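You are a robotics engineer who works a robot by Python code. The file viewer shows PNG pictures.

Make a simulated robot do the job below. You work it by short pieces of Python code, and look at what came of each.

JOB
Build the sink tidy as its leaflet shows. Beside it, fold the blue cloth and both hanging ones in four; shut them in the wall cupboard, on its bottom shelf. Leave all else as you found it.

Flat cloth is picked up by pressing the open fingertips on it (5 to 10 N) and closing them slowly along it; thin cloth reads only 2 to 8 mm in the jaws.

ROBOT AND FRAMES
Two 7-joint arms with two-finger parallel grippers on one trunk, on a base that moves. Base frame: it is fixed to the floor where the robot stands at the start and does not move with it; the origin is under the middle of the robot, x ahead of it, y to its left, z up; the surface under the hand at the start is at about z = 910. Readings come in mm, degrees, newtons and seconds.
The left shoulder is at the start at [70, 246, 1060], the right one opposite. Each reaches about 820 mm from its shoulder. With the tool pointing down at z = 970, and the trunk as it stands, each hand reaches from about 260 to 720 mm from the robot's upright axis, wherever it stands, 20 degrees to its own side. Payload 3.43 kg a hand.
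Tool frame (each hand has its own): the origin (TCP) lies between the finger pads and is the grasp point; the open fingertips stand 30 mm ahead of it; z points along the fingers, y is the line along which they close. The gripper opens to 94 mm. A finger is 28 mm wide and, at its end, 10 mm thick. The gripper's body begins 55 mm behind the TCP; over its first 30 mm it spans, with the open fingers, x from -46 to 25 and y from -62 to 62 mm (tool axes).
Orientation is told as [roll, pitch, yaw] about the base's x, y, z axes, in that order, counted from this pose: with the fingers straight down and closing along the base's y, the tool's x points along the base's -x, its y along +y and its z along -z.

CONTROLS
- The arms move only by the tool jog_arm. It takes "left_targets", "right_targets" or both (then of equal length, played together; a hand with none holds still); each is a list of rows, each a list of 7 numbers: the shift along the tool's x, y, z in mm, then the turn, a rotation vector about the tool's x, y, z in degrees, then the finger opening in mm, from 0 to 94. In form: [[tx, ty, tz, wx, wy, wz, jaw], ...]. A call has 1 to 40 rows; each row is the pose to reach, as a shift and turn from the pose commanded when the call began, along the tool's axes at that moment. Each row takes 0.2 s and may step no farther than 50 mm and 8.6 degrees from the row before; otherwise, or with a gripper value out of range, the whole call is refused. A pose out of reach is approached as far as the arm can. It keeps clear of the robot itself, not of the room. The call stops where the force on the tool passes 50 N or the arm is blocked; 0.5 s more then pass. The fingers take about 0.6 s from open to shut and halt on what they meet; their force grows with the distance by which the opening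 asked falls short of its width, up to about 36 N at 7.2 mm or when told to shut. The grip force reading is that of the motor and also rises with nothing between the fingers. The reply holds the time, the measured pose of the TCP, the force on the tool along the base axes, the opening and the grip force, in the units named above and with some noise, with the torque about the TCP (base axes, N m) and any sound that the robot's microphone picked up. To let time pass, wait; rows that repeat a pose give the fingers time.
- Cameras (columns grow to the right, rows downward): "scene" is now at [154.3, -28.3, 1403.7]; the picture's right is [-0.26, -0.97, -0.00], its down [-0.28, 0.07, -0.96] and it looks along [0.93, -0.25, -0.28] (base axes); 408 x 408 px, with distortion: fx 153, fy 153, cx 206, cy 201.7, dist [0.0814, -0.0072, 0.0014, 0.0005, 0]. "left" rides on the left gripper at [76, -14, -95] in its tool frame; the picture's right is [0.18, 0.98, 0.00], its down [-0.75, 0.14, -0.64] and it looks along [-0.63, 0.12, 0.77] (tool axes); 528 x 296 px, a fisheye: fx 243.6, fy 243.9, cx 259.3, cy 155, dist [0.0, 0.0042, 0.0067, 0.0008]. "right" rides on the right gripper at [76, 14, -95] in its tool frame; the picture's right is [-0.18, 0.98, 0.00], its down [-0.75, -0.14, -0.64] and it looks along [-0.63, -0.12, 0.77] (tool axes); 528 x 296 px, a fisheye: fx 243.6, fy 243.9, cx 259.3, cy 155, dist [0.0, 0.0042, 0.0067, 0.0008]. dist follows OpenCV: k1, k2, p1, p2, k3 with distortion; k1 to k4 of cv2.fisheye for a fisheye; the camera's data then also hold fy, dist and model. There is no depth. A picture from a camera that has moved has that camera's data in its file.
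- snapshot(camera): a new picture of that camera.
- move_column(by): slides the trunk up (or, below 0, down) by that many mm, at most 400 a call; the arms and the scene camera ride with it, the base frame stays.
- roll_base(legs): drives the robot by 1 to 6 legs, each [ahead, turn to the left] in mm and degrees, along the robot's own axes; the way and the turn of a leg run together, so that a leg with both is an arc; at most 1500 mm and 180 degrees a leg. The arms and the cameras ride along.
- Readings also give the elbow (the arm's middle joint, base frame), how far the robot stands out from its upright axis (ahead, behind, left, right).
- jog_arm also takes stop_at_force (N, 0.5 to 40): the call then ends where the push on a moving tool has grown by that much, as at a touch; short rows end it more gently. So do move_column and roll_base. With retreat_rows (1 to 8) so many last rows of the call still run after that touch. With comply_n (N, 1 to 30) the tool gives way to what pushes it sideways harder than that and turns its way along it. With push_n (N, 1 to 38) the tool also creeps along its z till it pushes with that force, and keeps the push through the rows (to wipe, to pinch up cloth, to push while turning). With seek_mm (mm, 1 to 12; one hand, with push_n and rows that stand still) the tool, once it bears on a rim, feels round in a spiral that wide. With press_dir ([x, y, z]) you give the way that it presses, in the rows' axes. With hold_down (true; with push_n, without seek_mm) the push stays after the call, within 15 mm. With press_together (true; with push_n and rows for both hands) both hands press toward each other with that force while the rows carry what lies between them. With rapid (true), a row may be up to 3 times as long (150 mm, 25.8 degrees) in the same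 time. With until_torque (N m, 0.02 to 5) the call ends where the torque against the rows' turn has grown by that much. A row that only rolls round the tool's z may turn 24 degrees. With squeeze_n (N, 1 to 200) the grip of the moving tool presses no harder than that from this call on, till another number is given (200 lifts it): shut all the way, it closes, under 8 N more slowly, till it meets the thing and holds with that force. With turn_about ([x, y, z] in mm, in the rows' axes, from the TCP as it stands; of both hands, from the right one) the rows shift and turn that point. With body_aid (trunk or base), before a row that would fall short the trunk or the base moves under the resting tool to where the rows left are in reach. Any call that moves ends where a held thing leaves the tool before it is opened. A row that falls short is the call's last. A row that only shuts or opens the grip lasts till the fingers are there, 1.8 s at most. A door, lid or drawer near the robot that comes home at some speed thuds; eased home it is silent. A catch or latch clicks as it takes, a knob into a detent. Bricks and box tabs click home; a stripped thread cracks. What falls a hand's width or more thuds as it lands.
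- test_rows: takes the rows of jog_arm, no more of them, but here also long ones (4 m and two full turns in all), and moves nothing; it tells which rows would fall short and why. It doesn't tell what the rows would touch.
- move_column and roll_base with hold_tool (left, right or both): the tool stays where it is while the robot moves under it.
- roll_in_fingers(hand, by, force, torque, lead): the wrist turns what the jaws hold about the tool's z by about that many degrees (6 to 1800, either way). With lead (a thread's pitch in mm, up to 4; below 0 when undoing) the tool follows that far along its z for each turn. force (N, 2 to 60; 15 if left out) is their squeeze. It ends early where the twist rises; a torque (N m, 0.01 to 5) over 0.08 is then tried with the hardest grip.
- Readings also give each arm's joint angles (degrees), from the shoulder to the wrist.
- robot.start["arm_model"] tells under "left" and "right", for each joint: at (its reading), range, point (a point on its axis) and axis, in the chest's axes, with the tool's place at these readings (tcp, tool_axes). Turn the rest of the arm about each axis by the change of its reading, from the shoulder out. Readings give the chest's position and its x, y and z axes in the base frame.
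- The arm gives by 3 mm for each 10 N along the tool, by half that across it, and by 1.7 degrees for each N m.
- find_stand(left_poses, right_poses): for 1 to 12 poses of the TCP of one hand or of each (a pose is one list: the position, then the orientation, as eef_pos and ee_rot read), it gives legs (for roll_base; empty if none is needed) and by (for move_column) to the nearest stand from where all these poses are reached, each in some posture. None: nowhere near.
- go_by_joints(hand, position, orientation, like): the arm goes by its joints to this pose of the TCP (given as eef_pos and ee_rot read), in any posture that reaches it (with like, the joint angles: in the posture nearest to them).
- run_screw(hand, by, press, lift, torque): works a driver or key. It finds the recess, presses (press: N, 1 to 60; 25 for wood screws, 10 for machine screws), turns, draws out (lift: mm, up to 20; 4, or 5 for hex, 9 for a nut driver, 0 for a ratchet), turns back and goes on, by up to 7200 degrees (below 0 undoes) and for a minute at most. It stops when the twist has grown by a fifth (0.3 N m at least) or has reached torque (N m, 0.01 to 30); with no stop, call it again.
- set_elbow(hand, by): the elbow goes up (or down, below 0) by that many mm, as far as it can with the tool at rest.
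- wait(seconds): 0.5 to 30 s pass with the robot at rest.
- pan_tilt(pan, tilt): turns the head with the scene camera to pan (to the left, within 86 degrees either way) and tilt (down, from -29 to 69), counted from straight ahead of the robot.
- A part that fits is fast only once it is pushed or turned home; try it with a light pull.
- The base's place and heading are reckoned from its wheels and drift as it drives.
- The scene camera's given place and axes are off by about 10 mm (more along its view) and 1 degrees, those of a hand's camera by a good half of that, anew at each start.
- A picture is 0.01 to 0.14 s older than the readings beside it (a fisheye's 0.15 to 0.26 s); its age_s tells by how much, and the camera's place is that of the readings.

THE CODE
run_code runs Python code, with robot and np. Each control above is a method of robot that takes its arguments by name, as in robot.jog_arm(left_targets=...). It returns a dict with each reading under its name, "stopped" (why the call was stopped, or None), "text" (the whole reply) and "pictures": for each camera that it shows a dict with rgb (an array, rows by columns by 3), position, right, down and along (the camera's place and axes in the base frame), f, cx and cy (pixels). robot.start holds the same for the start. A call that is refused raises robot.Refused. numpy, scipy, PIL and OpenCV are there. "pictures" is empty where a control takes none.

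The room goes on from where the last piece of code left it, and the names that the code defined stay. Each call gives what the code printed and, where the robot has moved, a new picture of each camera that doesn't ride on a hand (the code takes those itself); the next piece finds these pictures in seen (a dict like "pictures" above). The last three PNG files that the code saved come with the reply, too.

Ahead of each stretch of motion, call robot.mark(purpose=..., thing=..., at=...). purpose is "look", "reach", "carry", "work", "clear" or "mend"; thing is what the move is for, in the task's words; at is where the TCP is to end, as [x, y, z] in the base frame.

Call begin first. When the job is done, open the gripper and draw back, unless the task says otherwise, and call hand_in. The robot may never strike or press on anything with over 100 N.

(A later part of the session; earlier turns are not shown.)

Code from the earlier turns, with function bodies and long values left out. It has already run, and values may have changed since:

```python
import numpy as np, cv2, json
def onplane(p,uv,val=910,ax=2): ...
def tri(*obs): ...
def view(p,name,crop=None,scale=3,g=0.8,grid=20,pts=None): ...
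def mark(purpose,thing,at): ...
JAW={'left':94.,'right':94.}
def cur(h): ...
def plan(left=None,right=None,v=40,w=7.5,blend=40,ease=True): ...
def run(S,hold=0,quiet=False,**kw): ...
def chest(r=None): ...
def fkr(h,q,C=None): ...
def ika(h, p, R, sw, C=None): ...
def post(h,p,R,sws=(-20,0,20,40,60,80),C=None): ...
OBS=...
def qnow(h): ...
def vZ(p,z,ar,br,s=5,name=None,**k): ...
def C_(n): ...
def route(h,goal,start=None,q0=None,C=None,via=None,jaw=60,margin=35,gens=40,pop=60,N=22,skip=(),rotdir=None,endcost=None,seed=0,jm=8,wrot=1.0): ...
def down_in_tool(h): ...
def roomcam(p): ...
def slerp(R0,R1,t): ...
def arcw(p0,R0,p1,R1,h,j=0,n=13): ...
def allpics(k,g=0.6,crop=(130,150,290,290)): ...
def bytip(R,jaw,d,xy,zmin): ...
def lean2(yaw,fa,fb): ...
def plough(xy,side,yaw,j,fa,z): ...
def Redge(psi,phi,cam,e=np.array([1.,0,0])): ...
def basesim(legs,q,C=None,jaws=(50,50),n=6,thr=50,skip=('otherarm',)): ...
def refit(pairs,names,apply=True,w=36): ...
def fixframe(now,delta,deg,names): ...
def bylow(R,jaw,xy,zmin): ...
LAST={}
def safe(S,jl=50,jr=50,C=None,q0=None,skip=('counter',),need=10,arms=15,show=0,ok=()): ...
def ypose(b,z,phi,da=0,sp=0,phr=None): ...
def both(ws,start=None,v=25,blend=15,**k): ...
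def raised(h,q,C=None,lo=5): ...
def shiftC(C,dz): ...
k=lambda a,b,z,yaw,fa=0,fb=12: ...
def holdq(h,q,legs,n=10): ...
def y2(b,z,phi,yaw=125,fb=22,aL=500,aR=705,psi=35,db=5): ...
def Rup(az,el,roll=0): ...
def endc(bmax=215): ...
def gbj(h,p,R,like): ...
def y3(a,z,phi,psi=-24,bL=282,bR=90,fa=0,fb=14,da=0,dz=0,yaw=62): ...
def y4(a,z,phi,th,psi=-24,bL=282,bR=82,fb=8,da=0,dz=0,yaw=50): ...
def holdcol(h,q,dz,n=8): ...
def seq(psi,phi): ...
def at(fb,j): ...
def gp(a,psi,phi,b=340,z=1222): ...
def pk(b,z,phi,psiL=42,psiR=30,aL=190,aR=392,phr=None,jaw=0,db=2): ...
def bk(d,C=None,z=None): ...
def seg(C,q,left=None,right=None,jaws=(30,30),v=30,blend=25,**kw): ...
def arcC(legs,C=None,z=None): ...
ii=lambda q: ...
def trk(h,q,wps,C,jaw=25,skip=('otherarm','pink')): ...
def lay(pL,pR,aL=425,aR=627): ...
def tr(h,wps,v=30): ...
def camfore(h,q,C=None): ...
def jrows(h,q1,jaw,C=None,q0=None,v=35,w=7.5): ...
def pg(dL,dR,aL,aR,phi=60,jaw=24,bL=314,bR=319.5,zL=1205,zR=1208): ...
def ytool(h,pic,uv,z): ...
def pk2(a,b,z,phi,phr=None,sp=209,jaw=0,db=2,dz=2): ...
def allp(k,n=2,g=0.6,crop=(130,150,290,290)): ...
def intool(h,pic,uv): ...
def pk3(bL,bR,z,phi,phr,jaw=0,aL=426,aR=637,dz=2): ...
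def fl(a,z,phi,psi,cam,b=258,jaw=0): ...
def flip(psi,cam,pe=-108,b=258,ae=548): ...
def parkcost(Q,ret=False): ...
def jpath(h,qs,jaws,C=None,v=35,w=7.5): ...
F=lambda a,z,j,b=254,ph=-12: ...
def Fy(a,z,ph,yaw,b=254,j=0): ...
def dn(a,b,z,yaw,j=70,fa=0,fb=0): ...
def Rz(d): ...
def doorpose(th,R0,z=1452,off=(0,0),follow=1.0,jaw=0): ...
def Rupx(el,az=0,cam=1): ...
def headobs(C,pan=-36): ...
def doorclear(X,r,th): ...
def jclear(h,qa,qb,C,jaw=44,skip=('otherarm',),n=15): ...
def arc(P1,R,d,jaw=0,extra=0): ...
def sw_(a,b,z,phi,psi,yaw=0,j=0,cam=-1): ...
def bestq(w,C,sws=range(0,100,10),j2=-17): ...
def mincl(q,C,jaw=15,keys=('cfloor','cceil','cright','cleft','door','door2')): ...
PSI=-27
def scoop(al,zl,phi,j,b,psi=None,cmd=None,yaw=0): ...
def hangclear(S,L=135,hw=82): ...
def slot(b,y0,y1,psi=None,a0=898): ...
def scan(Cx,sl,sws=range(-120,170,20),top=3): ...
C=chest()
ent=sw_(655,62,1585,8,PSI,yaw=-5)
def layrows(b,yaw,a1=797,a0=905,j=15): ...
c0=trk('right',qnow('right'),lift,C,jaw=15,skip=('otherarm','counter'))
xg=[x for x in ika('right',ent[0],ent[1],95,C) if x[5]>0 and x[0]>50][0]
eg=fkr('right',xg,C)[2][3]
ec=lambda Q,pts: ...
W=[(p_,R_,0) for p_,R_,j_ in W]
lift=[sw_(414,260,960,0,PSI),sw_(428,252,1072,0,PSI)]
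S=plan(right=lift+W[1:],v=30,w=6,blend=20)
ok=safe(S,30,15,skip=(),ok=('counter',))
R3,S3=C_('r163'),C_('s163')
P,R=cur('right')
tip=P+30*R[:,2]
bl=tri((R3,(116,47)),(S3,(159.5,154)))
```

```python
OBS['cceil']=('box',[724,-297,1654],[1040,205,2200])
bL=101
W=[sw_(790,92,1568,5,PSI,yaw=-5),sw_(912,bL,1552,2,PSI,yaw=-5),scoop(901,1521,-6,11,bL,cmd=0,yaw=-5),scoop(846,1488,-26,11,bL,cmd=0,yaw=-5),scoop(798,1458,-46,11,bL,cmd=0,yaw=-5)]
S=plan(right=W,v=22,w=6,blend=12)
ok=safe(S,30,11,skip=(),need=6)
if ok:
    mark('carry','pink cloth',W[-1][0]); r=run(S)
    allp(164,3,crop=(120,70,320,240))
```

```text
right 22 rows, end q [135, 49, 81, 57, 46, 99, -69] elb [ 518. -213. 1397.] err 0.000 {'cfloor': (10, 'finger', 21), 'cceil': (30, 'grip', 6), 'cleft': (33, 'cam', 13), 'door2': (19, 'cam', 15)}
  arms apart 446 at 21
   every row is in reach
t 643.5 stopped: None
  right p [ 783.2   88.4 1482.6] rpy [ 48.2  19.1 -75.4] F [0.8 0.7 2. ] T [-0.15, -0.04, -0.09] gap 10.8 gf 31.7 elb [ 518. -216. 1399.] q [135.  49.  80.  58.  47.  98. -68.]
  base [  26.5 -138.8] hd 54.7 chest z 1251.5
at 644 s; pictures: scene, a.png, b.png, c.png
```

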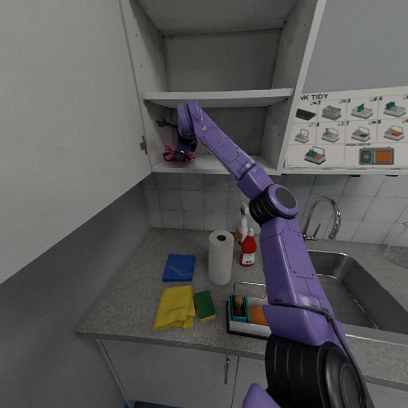

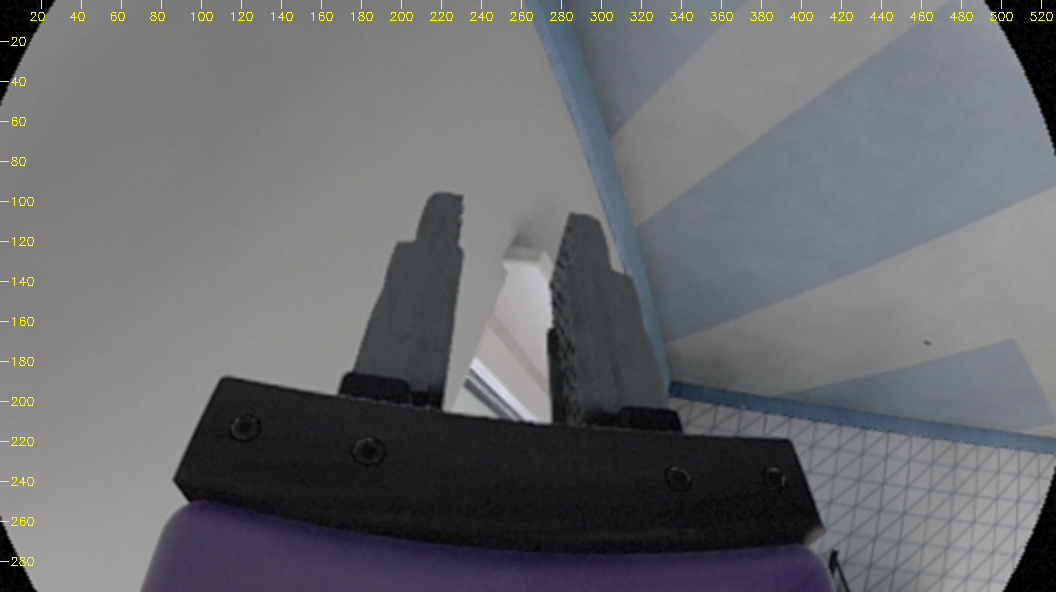

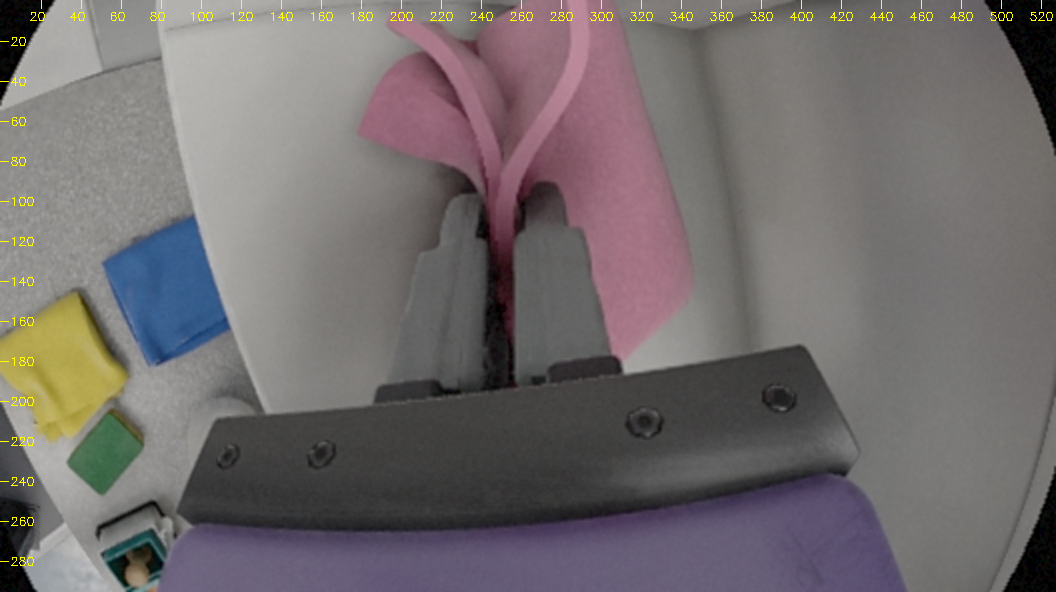

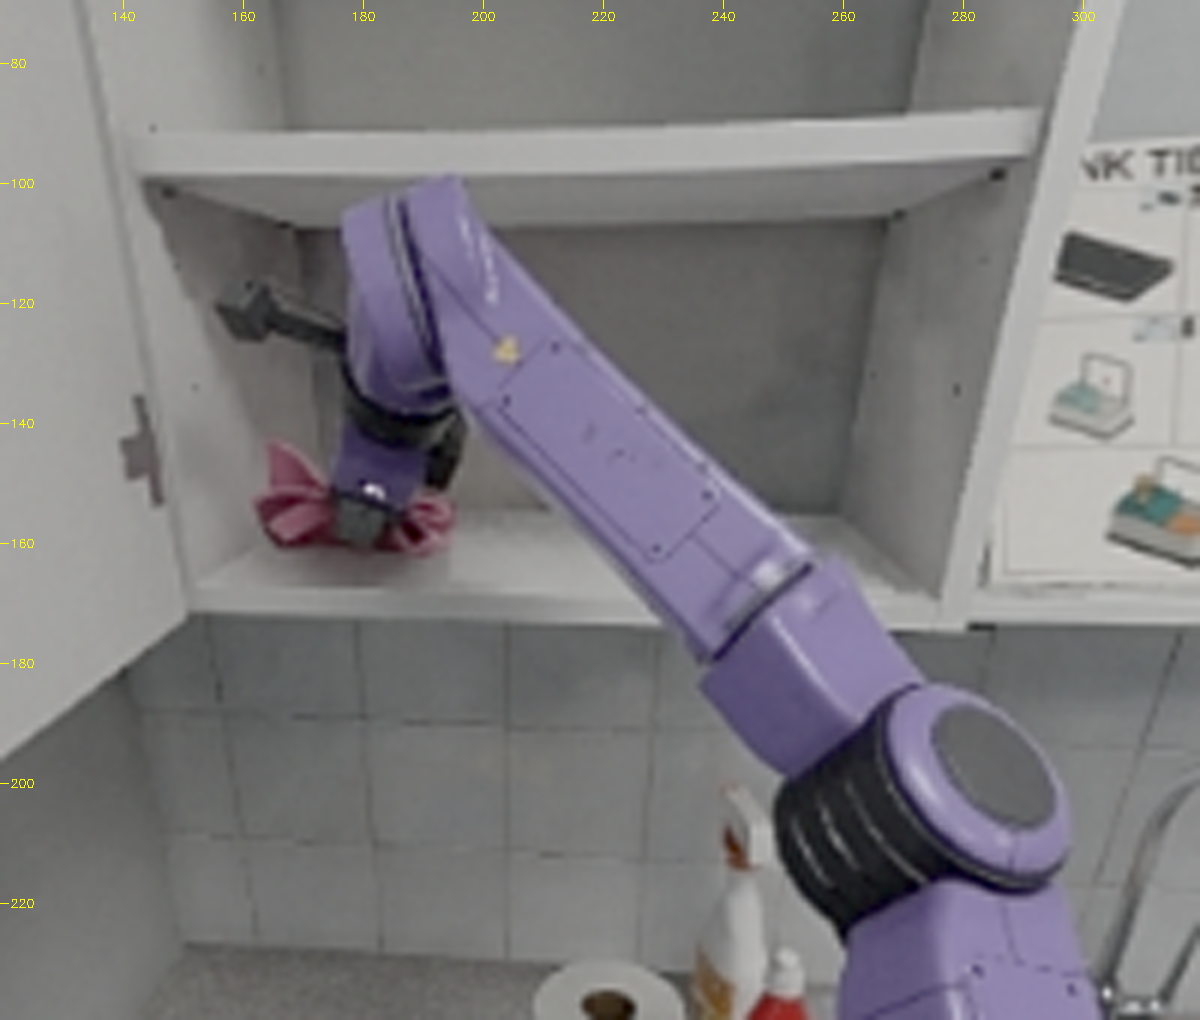

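```python
W=[scoop(806,1456,-47,22,bL,yaw=-5),scoop(806,1456,-48,44,bL,yaw=-5),scoop(742,1457,-48,44,bL-3,yaw=-5),scoop(672,1490,-40,44,62,yaw=-5)]
S=plan(right=W,v=18,w=6,blend=8)
ok=safe(S,30,44,skip=(),need=4)
if ok:
    mark('clear','pink cloth',W[-1][0]); r=run(S)
    allp(165,3,crop=(120,70,320,240))
```

```text
right 12 rows, end q [150, 56, 76, 84, 39, 115, -64] elb [ 506. -275. 1409.] err 0.000 {'cfloor': (6, 'finger', 1), 'cceil': (10, 'wrist', 1), 'cleft': (39, 'cam', 0), 'door2': (24, 'cam', 0)}
  arms apart 441 at 1
   every row is in reach
t 646.5 stopped: None
  right p [ 664.6   48.6 1524.9] rpy [ 52.8  17.1 -73.7] F [0.5 0.6 2.3] T [-0.12, 0.23, -0.11] gap 43.8 gf 0.1 elb [ 508. -273. 1408.] q [149.  56.  78.  84.  38. 116. -65.]
  base [  26.5 -138.8] hd 54.7 chest z 1251.8
at 647 s; pictures: scene, a.png, b.png, c.png
```

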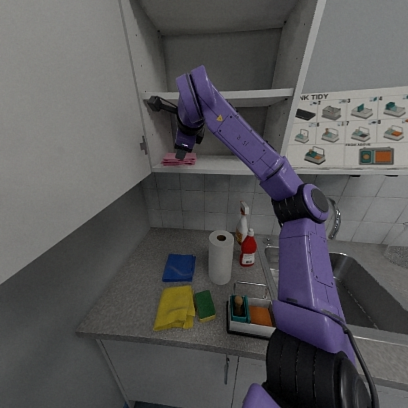

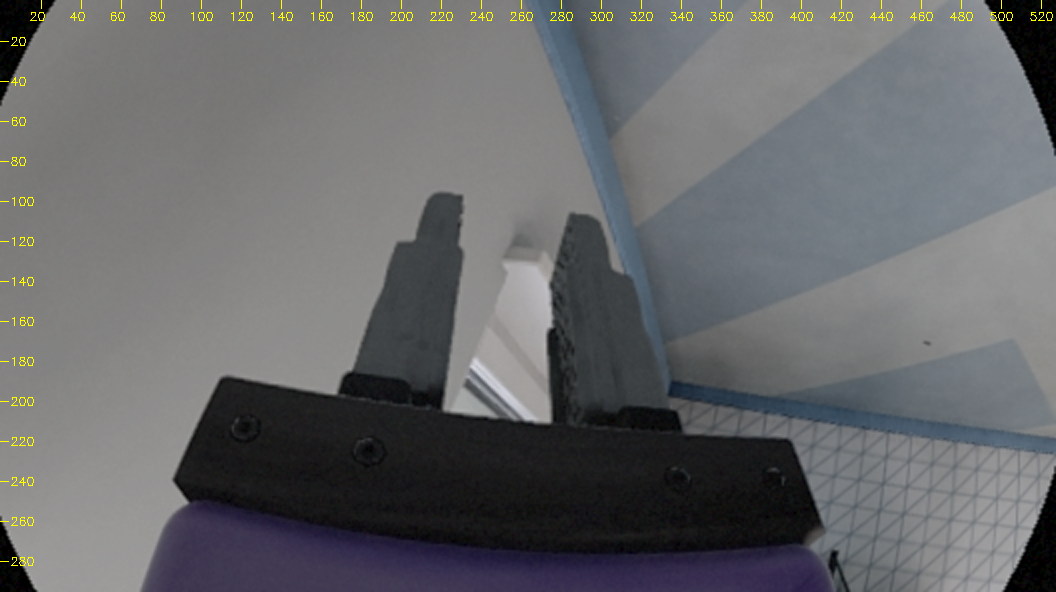

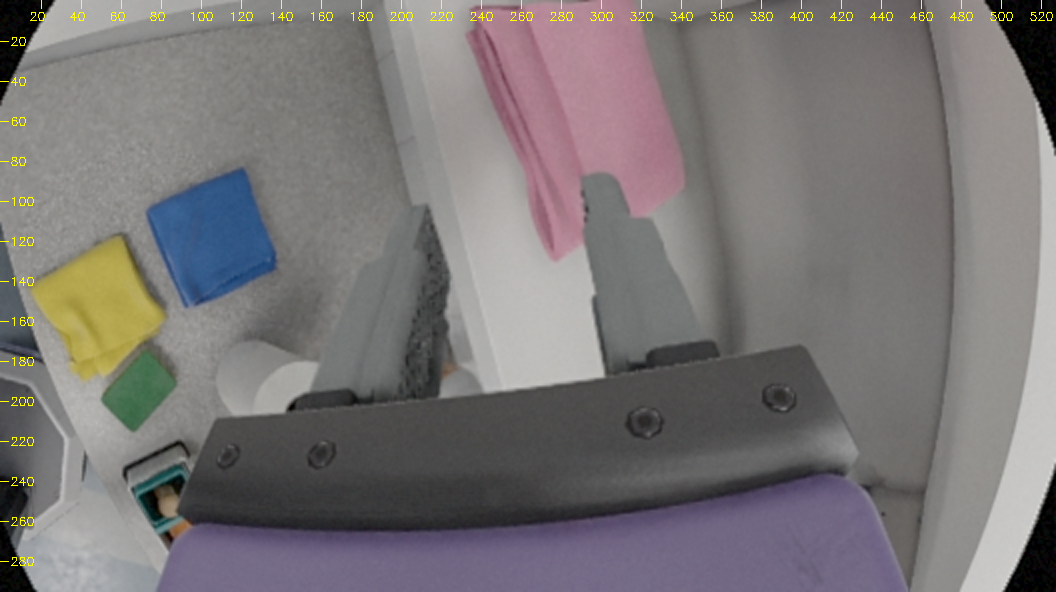

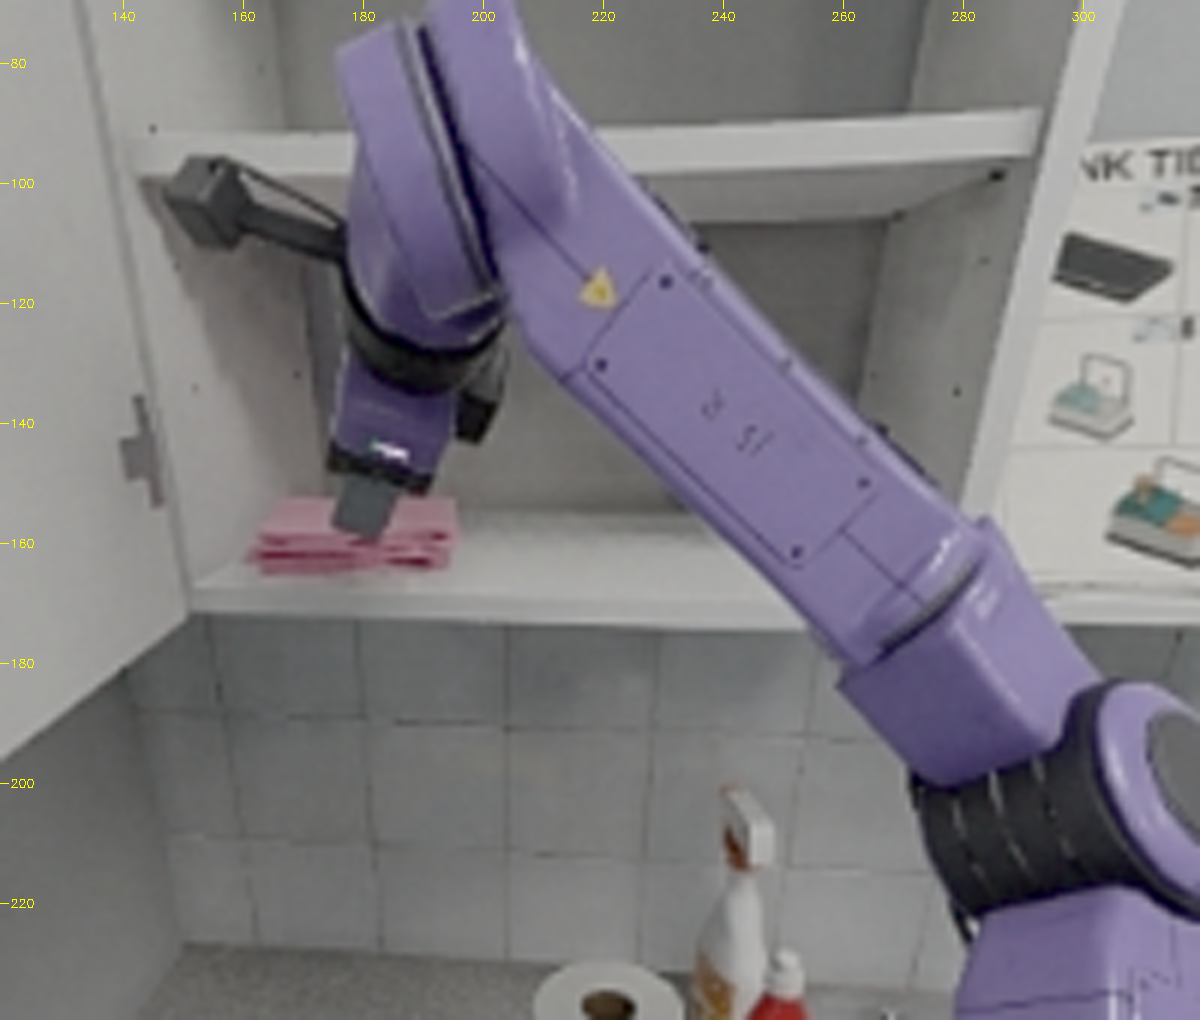

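```python
R4,S4=C_('r165'),C_('s165')
print('pink',[np.round(onplane(R4,uv,z)[0]).tolist() for uv,z in [((233,17),1442),((277,130),1442),((236,5),1452),((262,3),1458),((289,90),1460),((340,85),1456),((315,3),1456)]])
print([np.round(onplane(S4,uv,z)[0]).tolist() for uv,z in [((162.5,165),1441),((194,164.3),1441),((195,152.5),1462),((166,152.3),1462)]])
vZ(S4,922,(420,820),(-60,240),s=2.5,name='a.png',g=0.7); vZ(R4,922,(420,820),(-60,240),s=2.5,name='b.png',g=0.7)
view(R4,'c.png',crop=(220,0,360,140),scale=6,g=0.8)
```

```text
pink [[746.0, 148.0, 1442.0], [770.0, 27.0, 1442.0], [744.0, 156.0, 1452.0], [774.0, 158.0, 1458.0], [780.0, 65.0, 1460.0], [906.0, 55.0, 1456.0], [887.0, 175.0, 1456.0]]
[[763.0, 158.0, 1441.0], [783.0, 30.0, 1441.0], [944.0, 54.0, 1462.0], [943.0, 204.0, 1462.0]]
at 647 s; pictures: a.png, b.png, c.png
```

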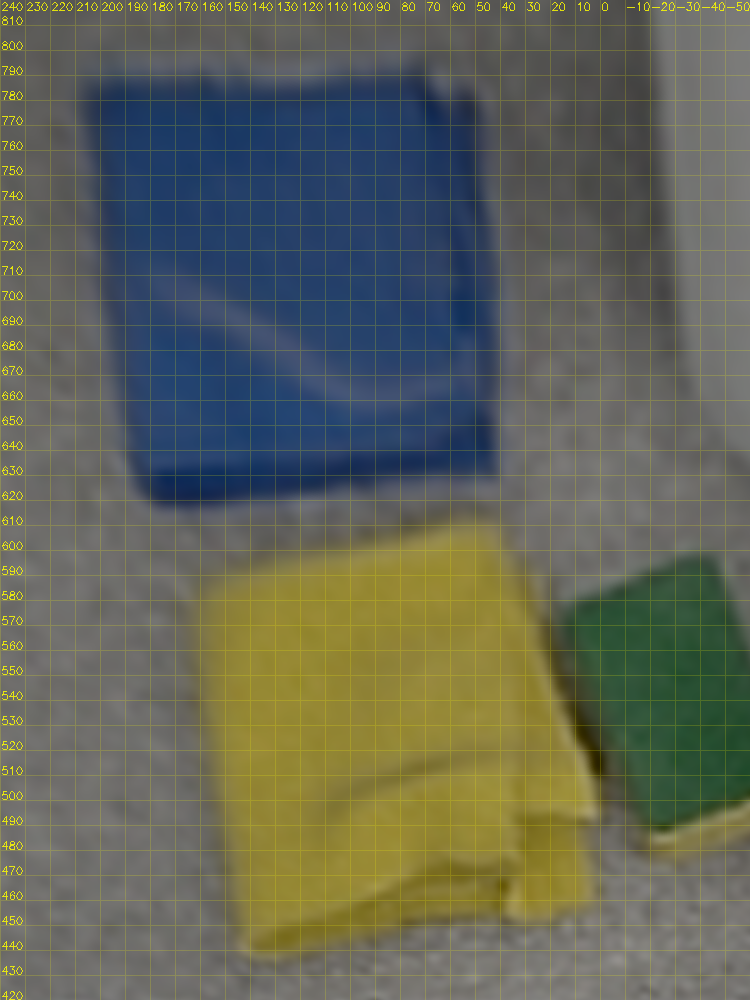

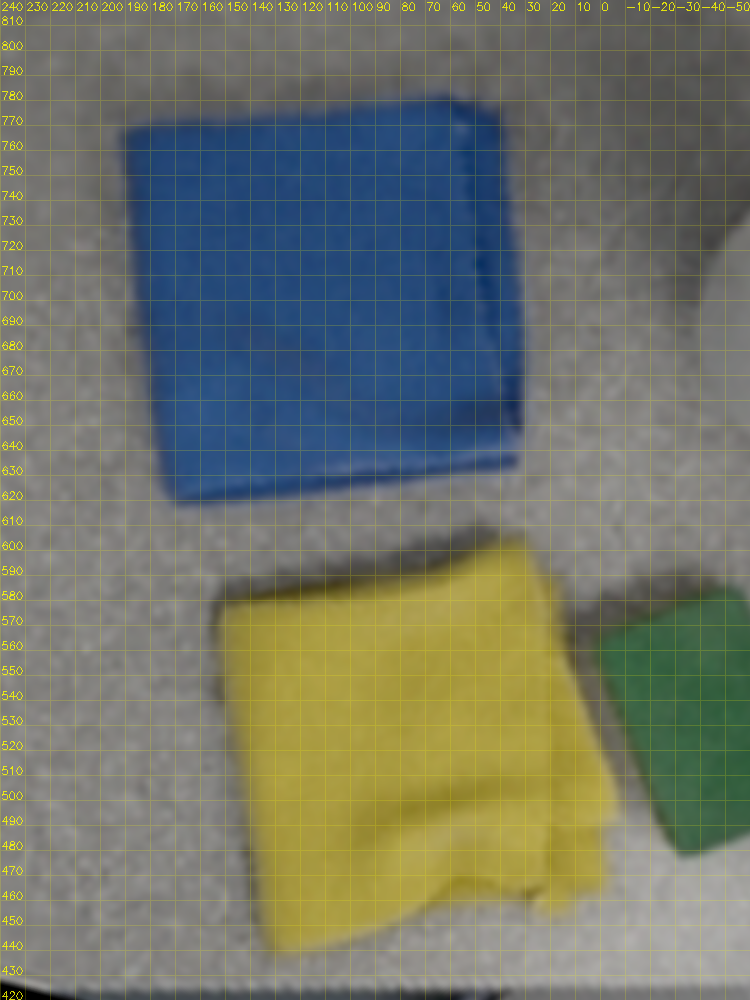

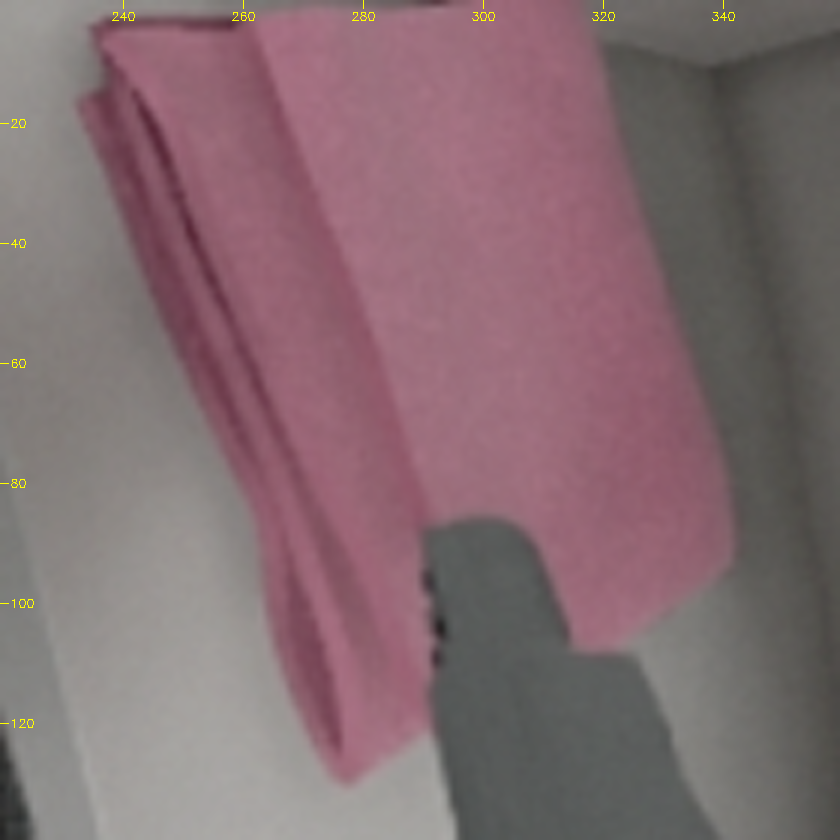

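```python
C=chest(); OBS['pinkS']=('box',[742,25,1430],[910,178,1468])
w0=dn(524,88,975,-82); w1=dn(524,88,932,-82)
def slidepath(p,R,way,v=16,w=7.5):
    """way: list of (a,b,turn); smooth rows at constant height"""
    return plan(right=[(np.array([a,b,p[2]]),Rz(t)@R,70) for a,b,t in way],v=v,w=w,blend=25)['right']
wayY=[(520,205,-8),(502,232,-53),(480,246,-98),(451,250,-98)]
post('right',w1[0],w1[1],sws=(20,40,60,80))
xg=[x for x in ika('right',w0[0],w0[1],55,C) if x[5]>0][0]; eg=fkr('right',xg,C)[2][3]
ec=lambda Q,pts:(np.linalg.norm(pts[:,3]-eg,axis=1)/80)**2+20*(Q[:,5]<25)
W=route('right',w0,via=(560,70,1280),jaw=60,margin=45,gens=40,endcost=ec)
S=plan(right=W+[w1],v=42,w=8,blend=15)
ok=safe(S,30,70,skip=(),show=4,ok=('yellow','counter'))
c=trk('right',LAST['right'],[(np.array([a,b,w1[0][2]]),Rz(t)@w1[1],70) for a,b,t in wayY],C,jaw=70,skip=('otherarm','counter','yellow')); print(ii(c[0]),c[1])
```

```text
sw 20 elb [ 469. -104. 1422.] [134, 20, 8, 108, -29, -38, 171] | [134, 20, 8, 108, 132, 38, -28]
  sw 40 elb [ 517. -156. 1383.] [130, 37, 20, 108, -50, -51, -170] | [130, 37, 20, 108, 103, 51, -17]
  sw 60 elb [ 548. -200. 1323.] [118, 51, 39, 108, -62, -69, -159] | [118, 51, 39, 108, 81, 69, -16] | [-62, 129, -141, 108, -62, -69, -159] | [-62, 129, -141, 108, 81, 69, -16]
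  sw 80 elb [ 558. -232. 1249.] [92, 61, 71, 108, -69, -87, -151] | [92, 61, 71, 108, 60, 87, -22]
route cost 8.9
    3 [ 610.   32. 1394.] [148, 63, 71, 99, 43, 133, -63] elb [ 519. -295. 1380.]
    7 [ 581.   42. 1235.] [131, 68, 71, 107, 55, 128, -52] elb [ 539. -289. 1332.]
    11 [ 543.   83. 1082.] [109, 64, 71, 109, 63, 104, -33] elb [ 554. -251. 1292.]
    15 [524.  88. 962.] [94, 61, 69, 108, 61, 86, -22] elb [ 558. -230. 1253.]
right 16 rows, end q [94, 61, 69, 108, 61, 86, -22] elb [ 558. -230. 1253.] err 0.000 {'counter': (23, 'finger', 15), 'blue': (43, 'finger', 15), 'yellow': (-7, 'finger', 15), 'door2': (44, 'cam', 6)}
  arms apart 428 at 13
   every row is in reach
[84, 29, 83, 79, 58, 94, 78] err 0.000 mg (39, 4) eb -73
at 647 s; pictures: scene
```

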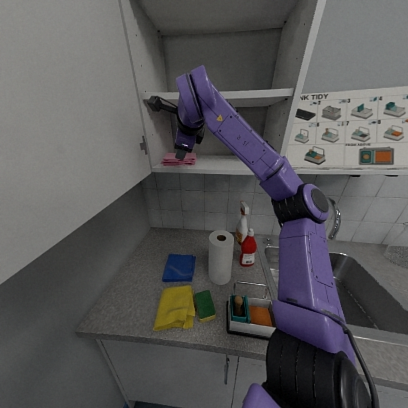

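```python
h='right'
if ok:
    mark('reach','yellow cloth',w1[0]); r=run(S)
    p,R=cur(h)
    rows=[(p,R,70)]*3+slidepath(p,R,wayY[:3],v=20)
    if safe({h:rows},30,70,skip=(),ok=('yellow','counter','blue')):
        mark('carry','yellow cloth',rows[-1][0]); r=run({h:rows},push_n=4,press_dir=down_in_tool(h))
        allp(166,3,crop=(70,240,230,380))
```

```text
t 650.2 stopped: None
  right p [523.9  87.5 961.4] rpy [ -0.1  -0.3 -81.8] F [0.2 0.4 0.3] T [-0.07, 0.05, -0.01] gap 69.9 gf 0.5 elb [ 558. -229. 1254.] q [ 93.  61.  69. 108.  61.  87. -22.]
  base [  26.5 -138.8] hd 54.7 chest z 1254.3
right 22 rows, end q [83, 30, 83, 77, 59, 94, 73] elb [ 517.  -81. 1220.] err 0.000 {'counter': (22, 'finger', 0), 'blue': (43, 'finger', 0), 'yellow': (-8, 'finger', 0)}
  arms apart 368 at 16
   every row is in reach
t 655.3 stopped: None
  right p [480.1 246.5 956.3] rpy [  -0.4   -0.1 -179.9] F [ 0.2 -0.8  3.7] T [-0.02, -0.05, 0.05] gap 69.9 gf 0.0 elb [ 517.  -79. 1222.] q [84. 30. 81. 76. 61. 92. 74.]
  base [  26.5 -138.8] hd 54.7 chest z 1254.3
   right off by [ 0.1  0.5 -5.1]
at 655 s; pictures: scene, a.png, b.png, c.png
```

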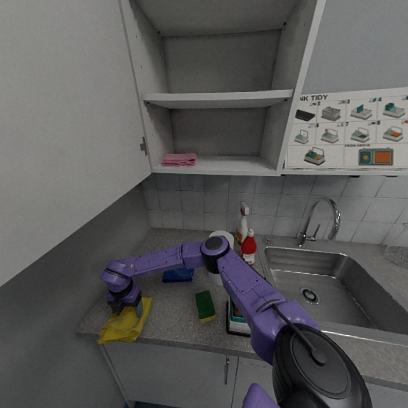

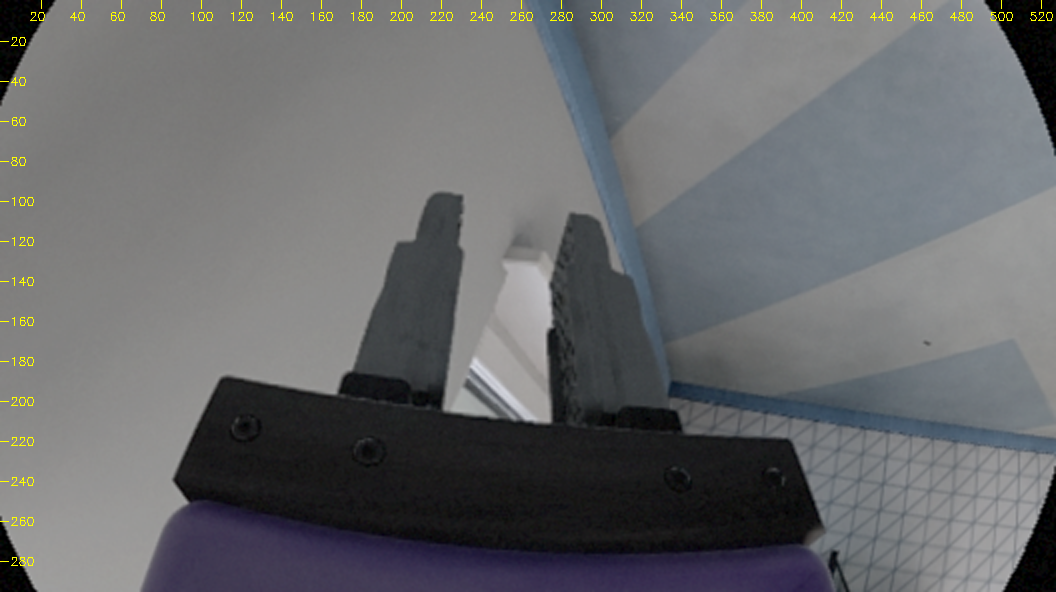

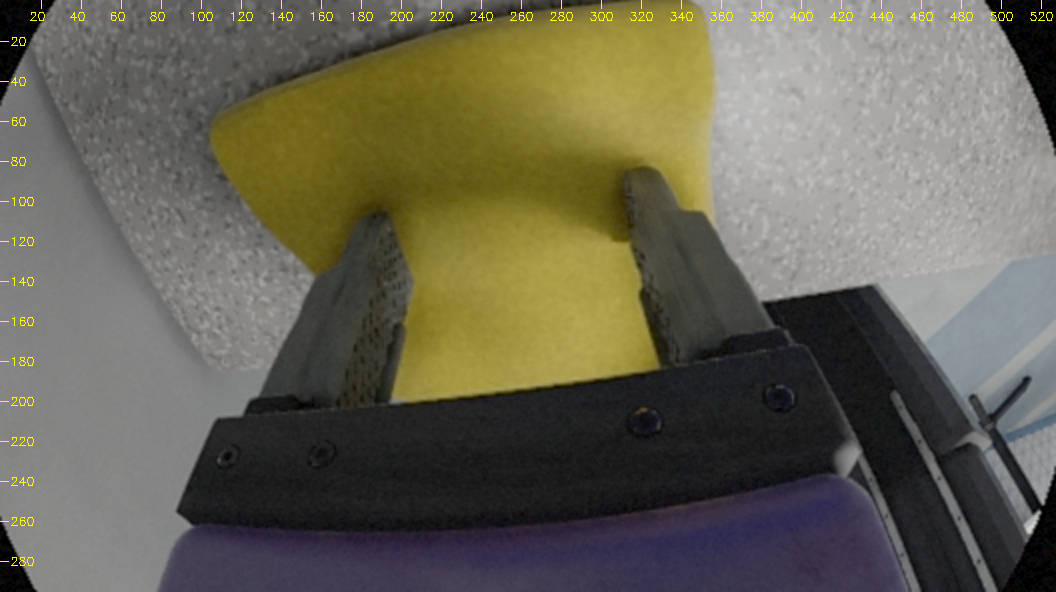

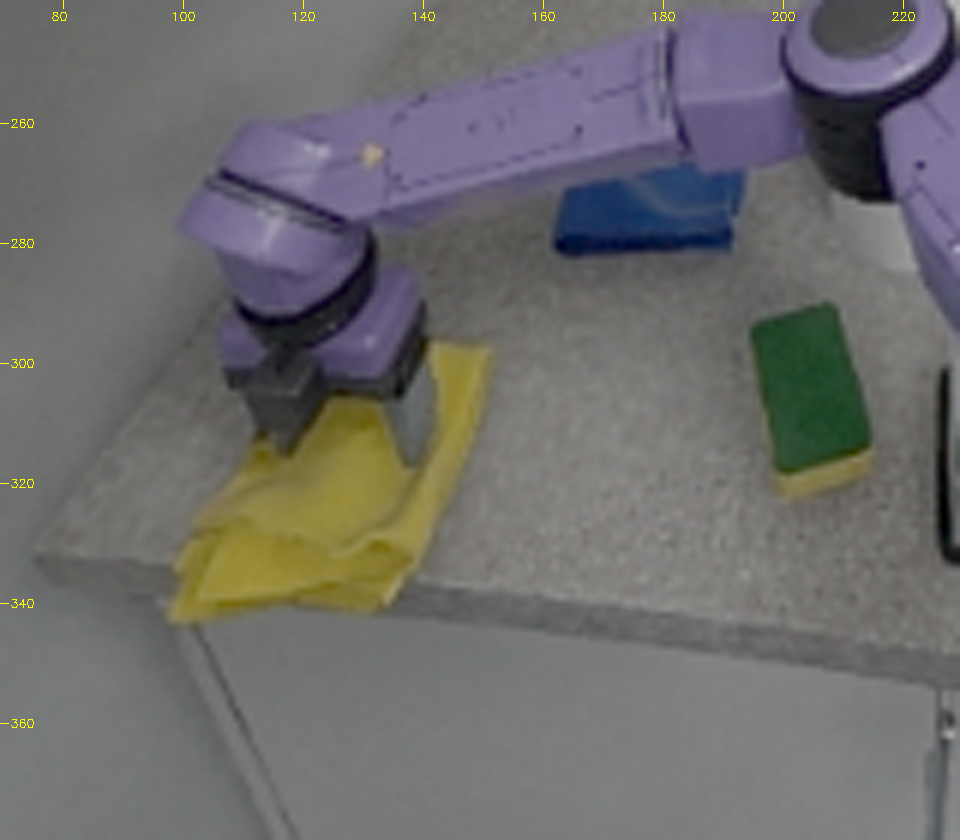

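```python
S5=C_('s166'); vZ(S5,928,(370,600),(130,380),s=4,name='a.png',g=0.7)
view(S5,'b.png',crop=(90,290,160,350),scale=14,g=0.7)
print([np.round(onplane(S5,uv,z)[0]).tolist() for uv,z in [((102,327),932),((113,328.5),932),((123,332),930),((130,330),935),((100,340.5),922),((118,339),922),((98,343),912),((133,341),912)]])
```

```text
[[430.0, 324.0, 932.0], [428.0, 282.0, 932.0], [421.0, 241.0, 930.0], [426.0, 218.0, 935.0], [398.0, 309.0, 922.0], [406.0, 251.0, 922.0], [395.0, 317.0, 912.0], [408.0, 200.0, 912.0]]
at 655 s; pictures: a.png, b.png
```

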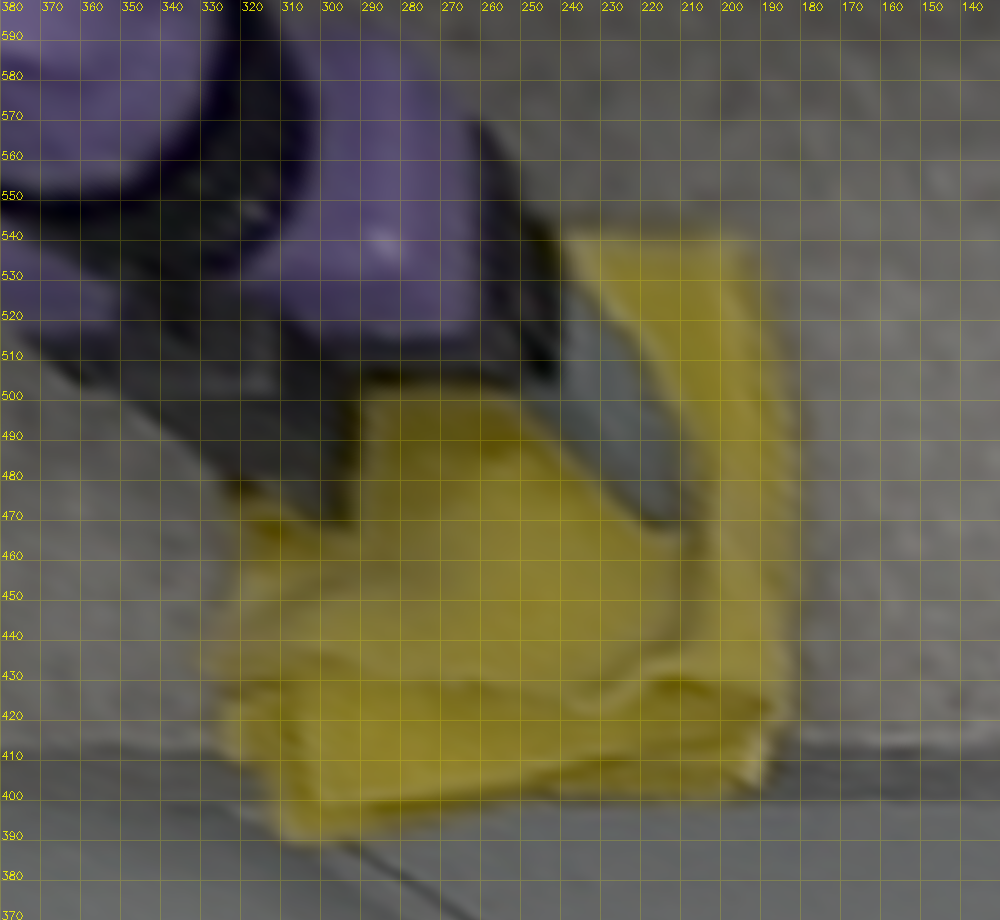

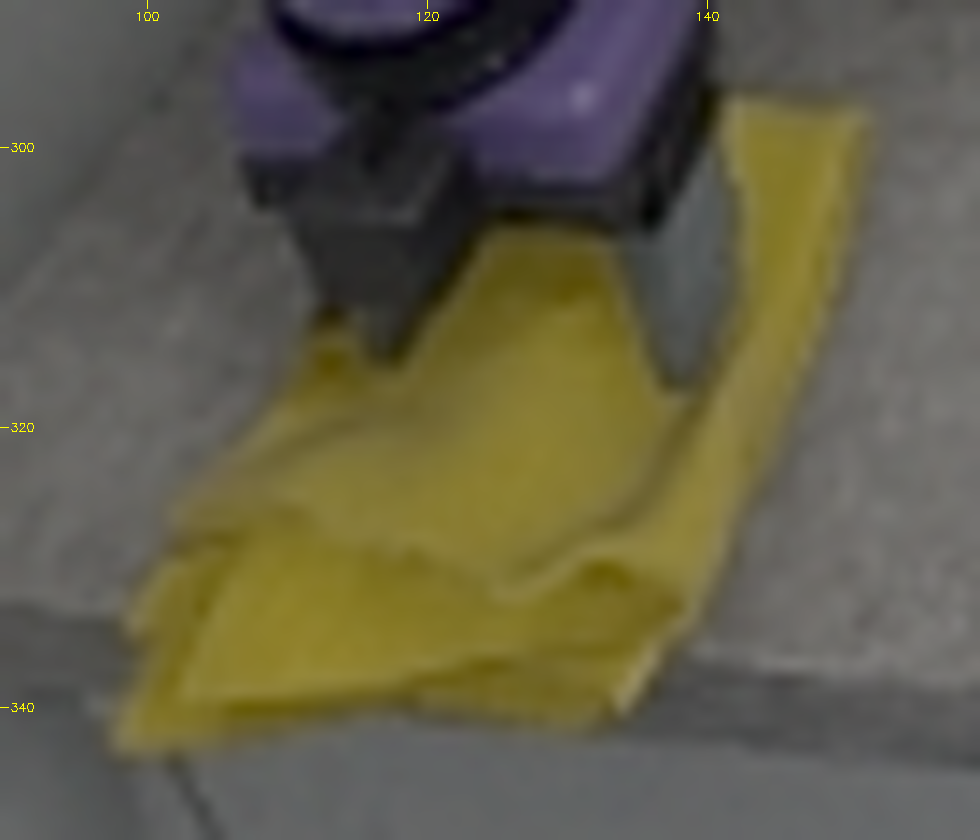

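```python
p,R=cur(h)
rows=[(p+np.array([-27,2,0])*t,R,70) for t in (0.2,0.55,0.87,1)]
r=run({h:rows},push_n=4,press_dir=down_in_tool(h))
OBS['yellow']=('box',[372,180,870],[512,328,940])
p,R=cur(h); C=chest()
W0=[(p+[0,0,38],R,70)]
c0=trk('right',qnow('right'),W0,C,jaw=70,skip=('otherarm','counter','yellow'))
pre=sw_(345,234,897,-6,PSI,j=80); pre0=sw_(338,228,960,-14,PSI,j=80)
xg=[x for x in ika('right',pre0[0],pre0[1],55,C) if x[5]>0][0]; eg=fkr('right',xg,C)[2][3]
ec=lambda Q,pts:(np.linalg.norm(pts[:,3]-eg,axis=1)/40)**2+20*(Q[:,5]<25)
W=route('right',pre0,start=W0[-1][:2],q0=c0[0],via=(375,240,1010),jaw=80,margin=30,gens=45,endcost=ec)
S=plan(right=W0+W+[pre],v=35,w=8,blend=15)
ok=safe(S,30,80,skip=(),show=4,ok=('yellow',))
```

```text
t 656.6 stopped: None
  right p [454.  248.2 956.2] rpy [ -0.5   0.  180. ] F [2.2 0.9 4.3] T [-0.08, 0.05, -0.01] gap 69.9 gf 0.1 elb [ 514.  -75. 1221.] q [84. 29. 81. 79. 60. 92. 79.]
  base [  26.5 -138.8] hd 54.7 chest z 1254.3
route cost 6.0
    3 [ 427.  241. 1010.] [94, 27, 75, 90, 54, 99, 71] elb [ 510.  -66. 1268.]
    7 [ 377.  231. 1011.] [102, 16, 64, 98, 44, 104, 64] elb [ 472.  -25. 1304.]
    11 [331. 214. 988.] [107, 0, 53, 104, 35, 107, 58] elb [ 412.   18. 1322.]
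    15 [318. 213. 973.] [110, -20, 40, 102, 29, 113, 49] elb [ 321.   52. 1322.]
    19 [317. 219. 910.] [87, -23, 31, 86, -6, 137, 19] elb [ 315.   59. 1214.]
right 21 rows, end q [84, -23, 30, 83, -9, 138, 17] elb [ 314.   56. 1200.] err 0.000 {'counter': (36, 'finger', 0), 'yellow': (4, 'finger', 0)}
  arms apart 68 at 16
   every row is in reach
at 657 s; pictures: scene
```

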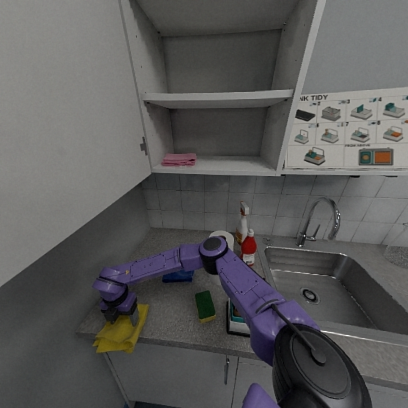

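```python
if ok:
    mark('reach','yellow cloth',pre[0]); r=run(S)
    allp(167,4,crop=(60,260,200,380))
```

```text
t 662.1 stopped: None
  right p [317.4 219.7 899.5] rpy [ 84.5   2.4 -62.9] F [-1.4  0.6  3.1] T [-0.15, 0.31, -0.22] gap 79.9 gf 0.0 elb [ 327.   53. 1191.] q [ 82. -20.  33.  84. -17. 143.  12.]
  base [  26.5 -138.8] hd 54.7 chest z 1254.0
at 662 s; pictures: scene, a.png, b.png, c.png
```

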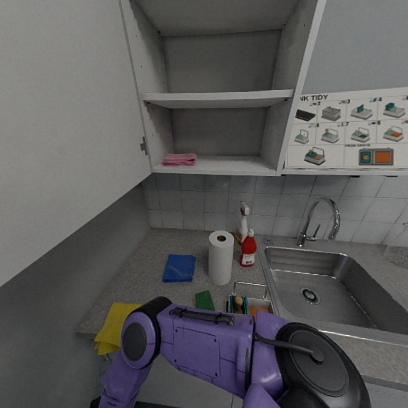

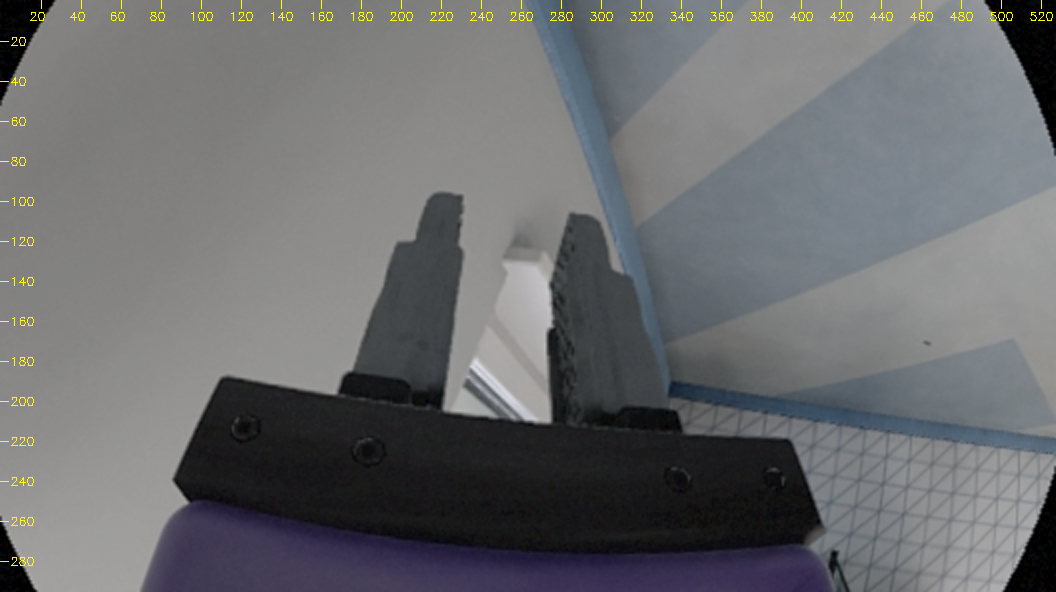

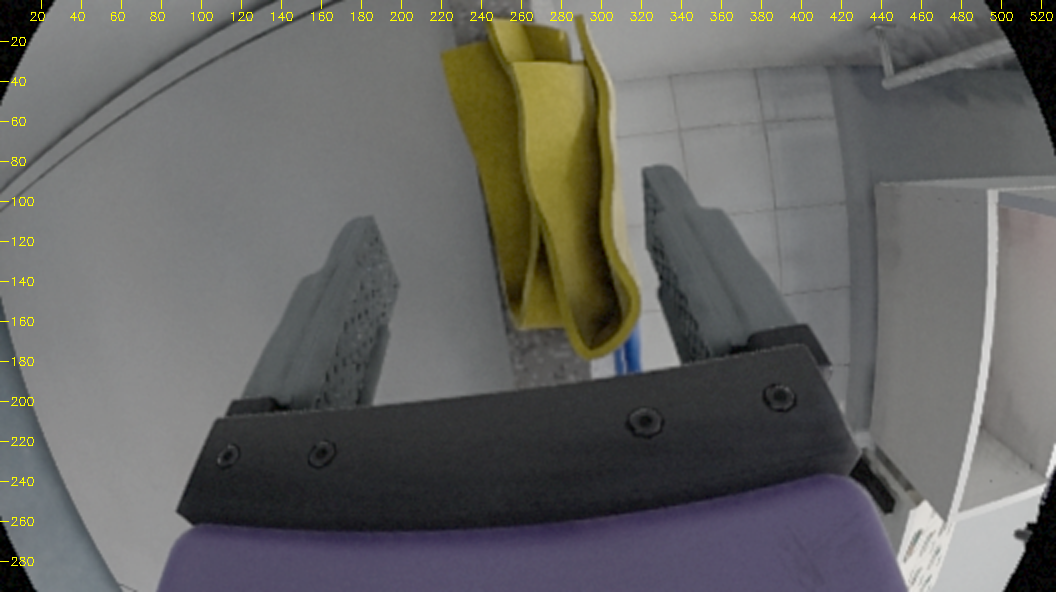

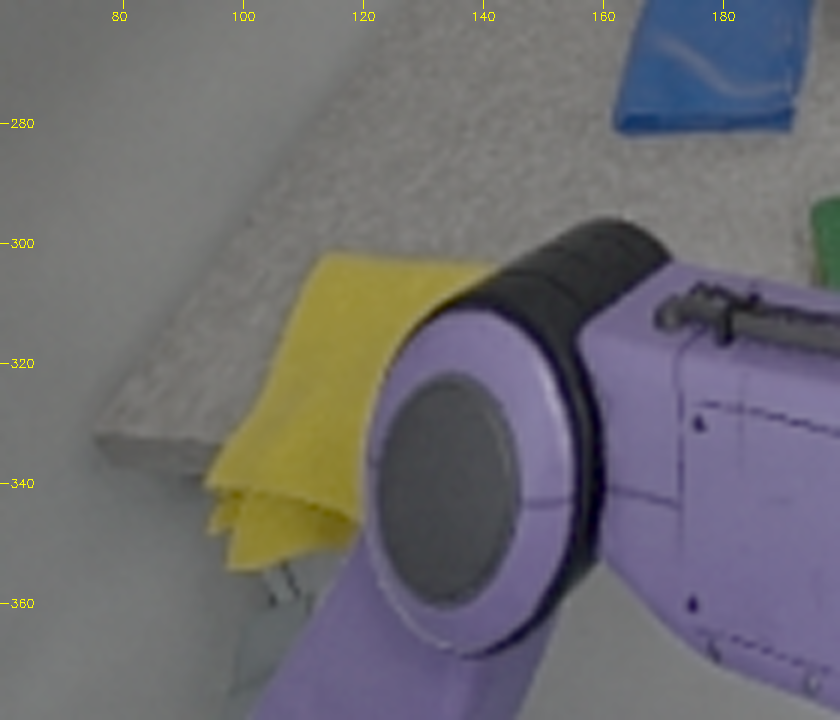

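```python
R2=C_('r167')
for a in (392,402): print(a,[np.round(onplane(R2,uv,a,0)[0]).tolist() for uv in [(220,27),(238,80),(250,130),(262,80),(275,135),(302,70),(302,110),(317,148)]])
Wa=[scoop(380,854,6,90,246),scoop(411,855,15,90,258)]
Wb=[scoop(411,866,15,82,258),scoop(410.5,878,13,70,258),scoop(411,890,9,56,258),scoop(411.5,900,4,42,258),scoop(412,907,0,28,258),scoop(412,909,-2,15,258,cmd=0)]
S=plan(right=Wa,v=18,blend=10); S['right']+=Wb+[Wb[-1]]
if safe(S,30,90,skip=(),ok=('yellow','counter')):
    mark('reach','yellow cloth',Wb[-1][0]); r=run(S,stop_at_force=12)
    allp(168,4,crop=(60,260,200,380))
```

```text
392 [[392.0, 307.0, 867.0], [392.0, 259.0, 875.0], [392.0, 218.0, 878.0], [392.0, 256.0, 894.0], [392.0, 211.0, 897.0], [392.0, 259.0, 926.0], [392.0, 228.0, 922.0], [392.0, 196.0, 929.0]]
402 [[402.0, 311.0, 864.0], [402.0, 260.0, 872.0], [402.0, 217.0, 875.0], [402.0, 257.0, 892.0], [402.0, 209.0, 896.0], [402.0, 260.0, 926.0], [402.0, 227.0, 921.0], [402.0, 194.0, 930.0]]
right 13 rows, end q [83, -10, 35, 83, -24, 138, 8] elb [ 373.   39. 1195.] err 0.000 {'counter': (4, 'finger', 6), 'yellow': (-38, 'finger', 12)}
  arms apart 88 at 0
   every row is in reach
t 667.0 stopped: None
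  right p [385.9 244.6 917. ] rpy [ 88.4   1.  -63. ] F [-1.4  0.4  5.1] T [-0.13, 0.1, -0.19] gap 12.2 gf 34.1 elb [ 372.   41. 1196.] q [ 83. -10.  34.  83. -23. 138.   9.]
  base [  26.5 -138.8] hd 54.7 chest z 1252.3
at 667 s; pictures: scene, a.png, b.png, c.png
```

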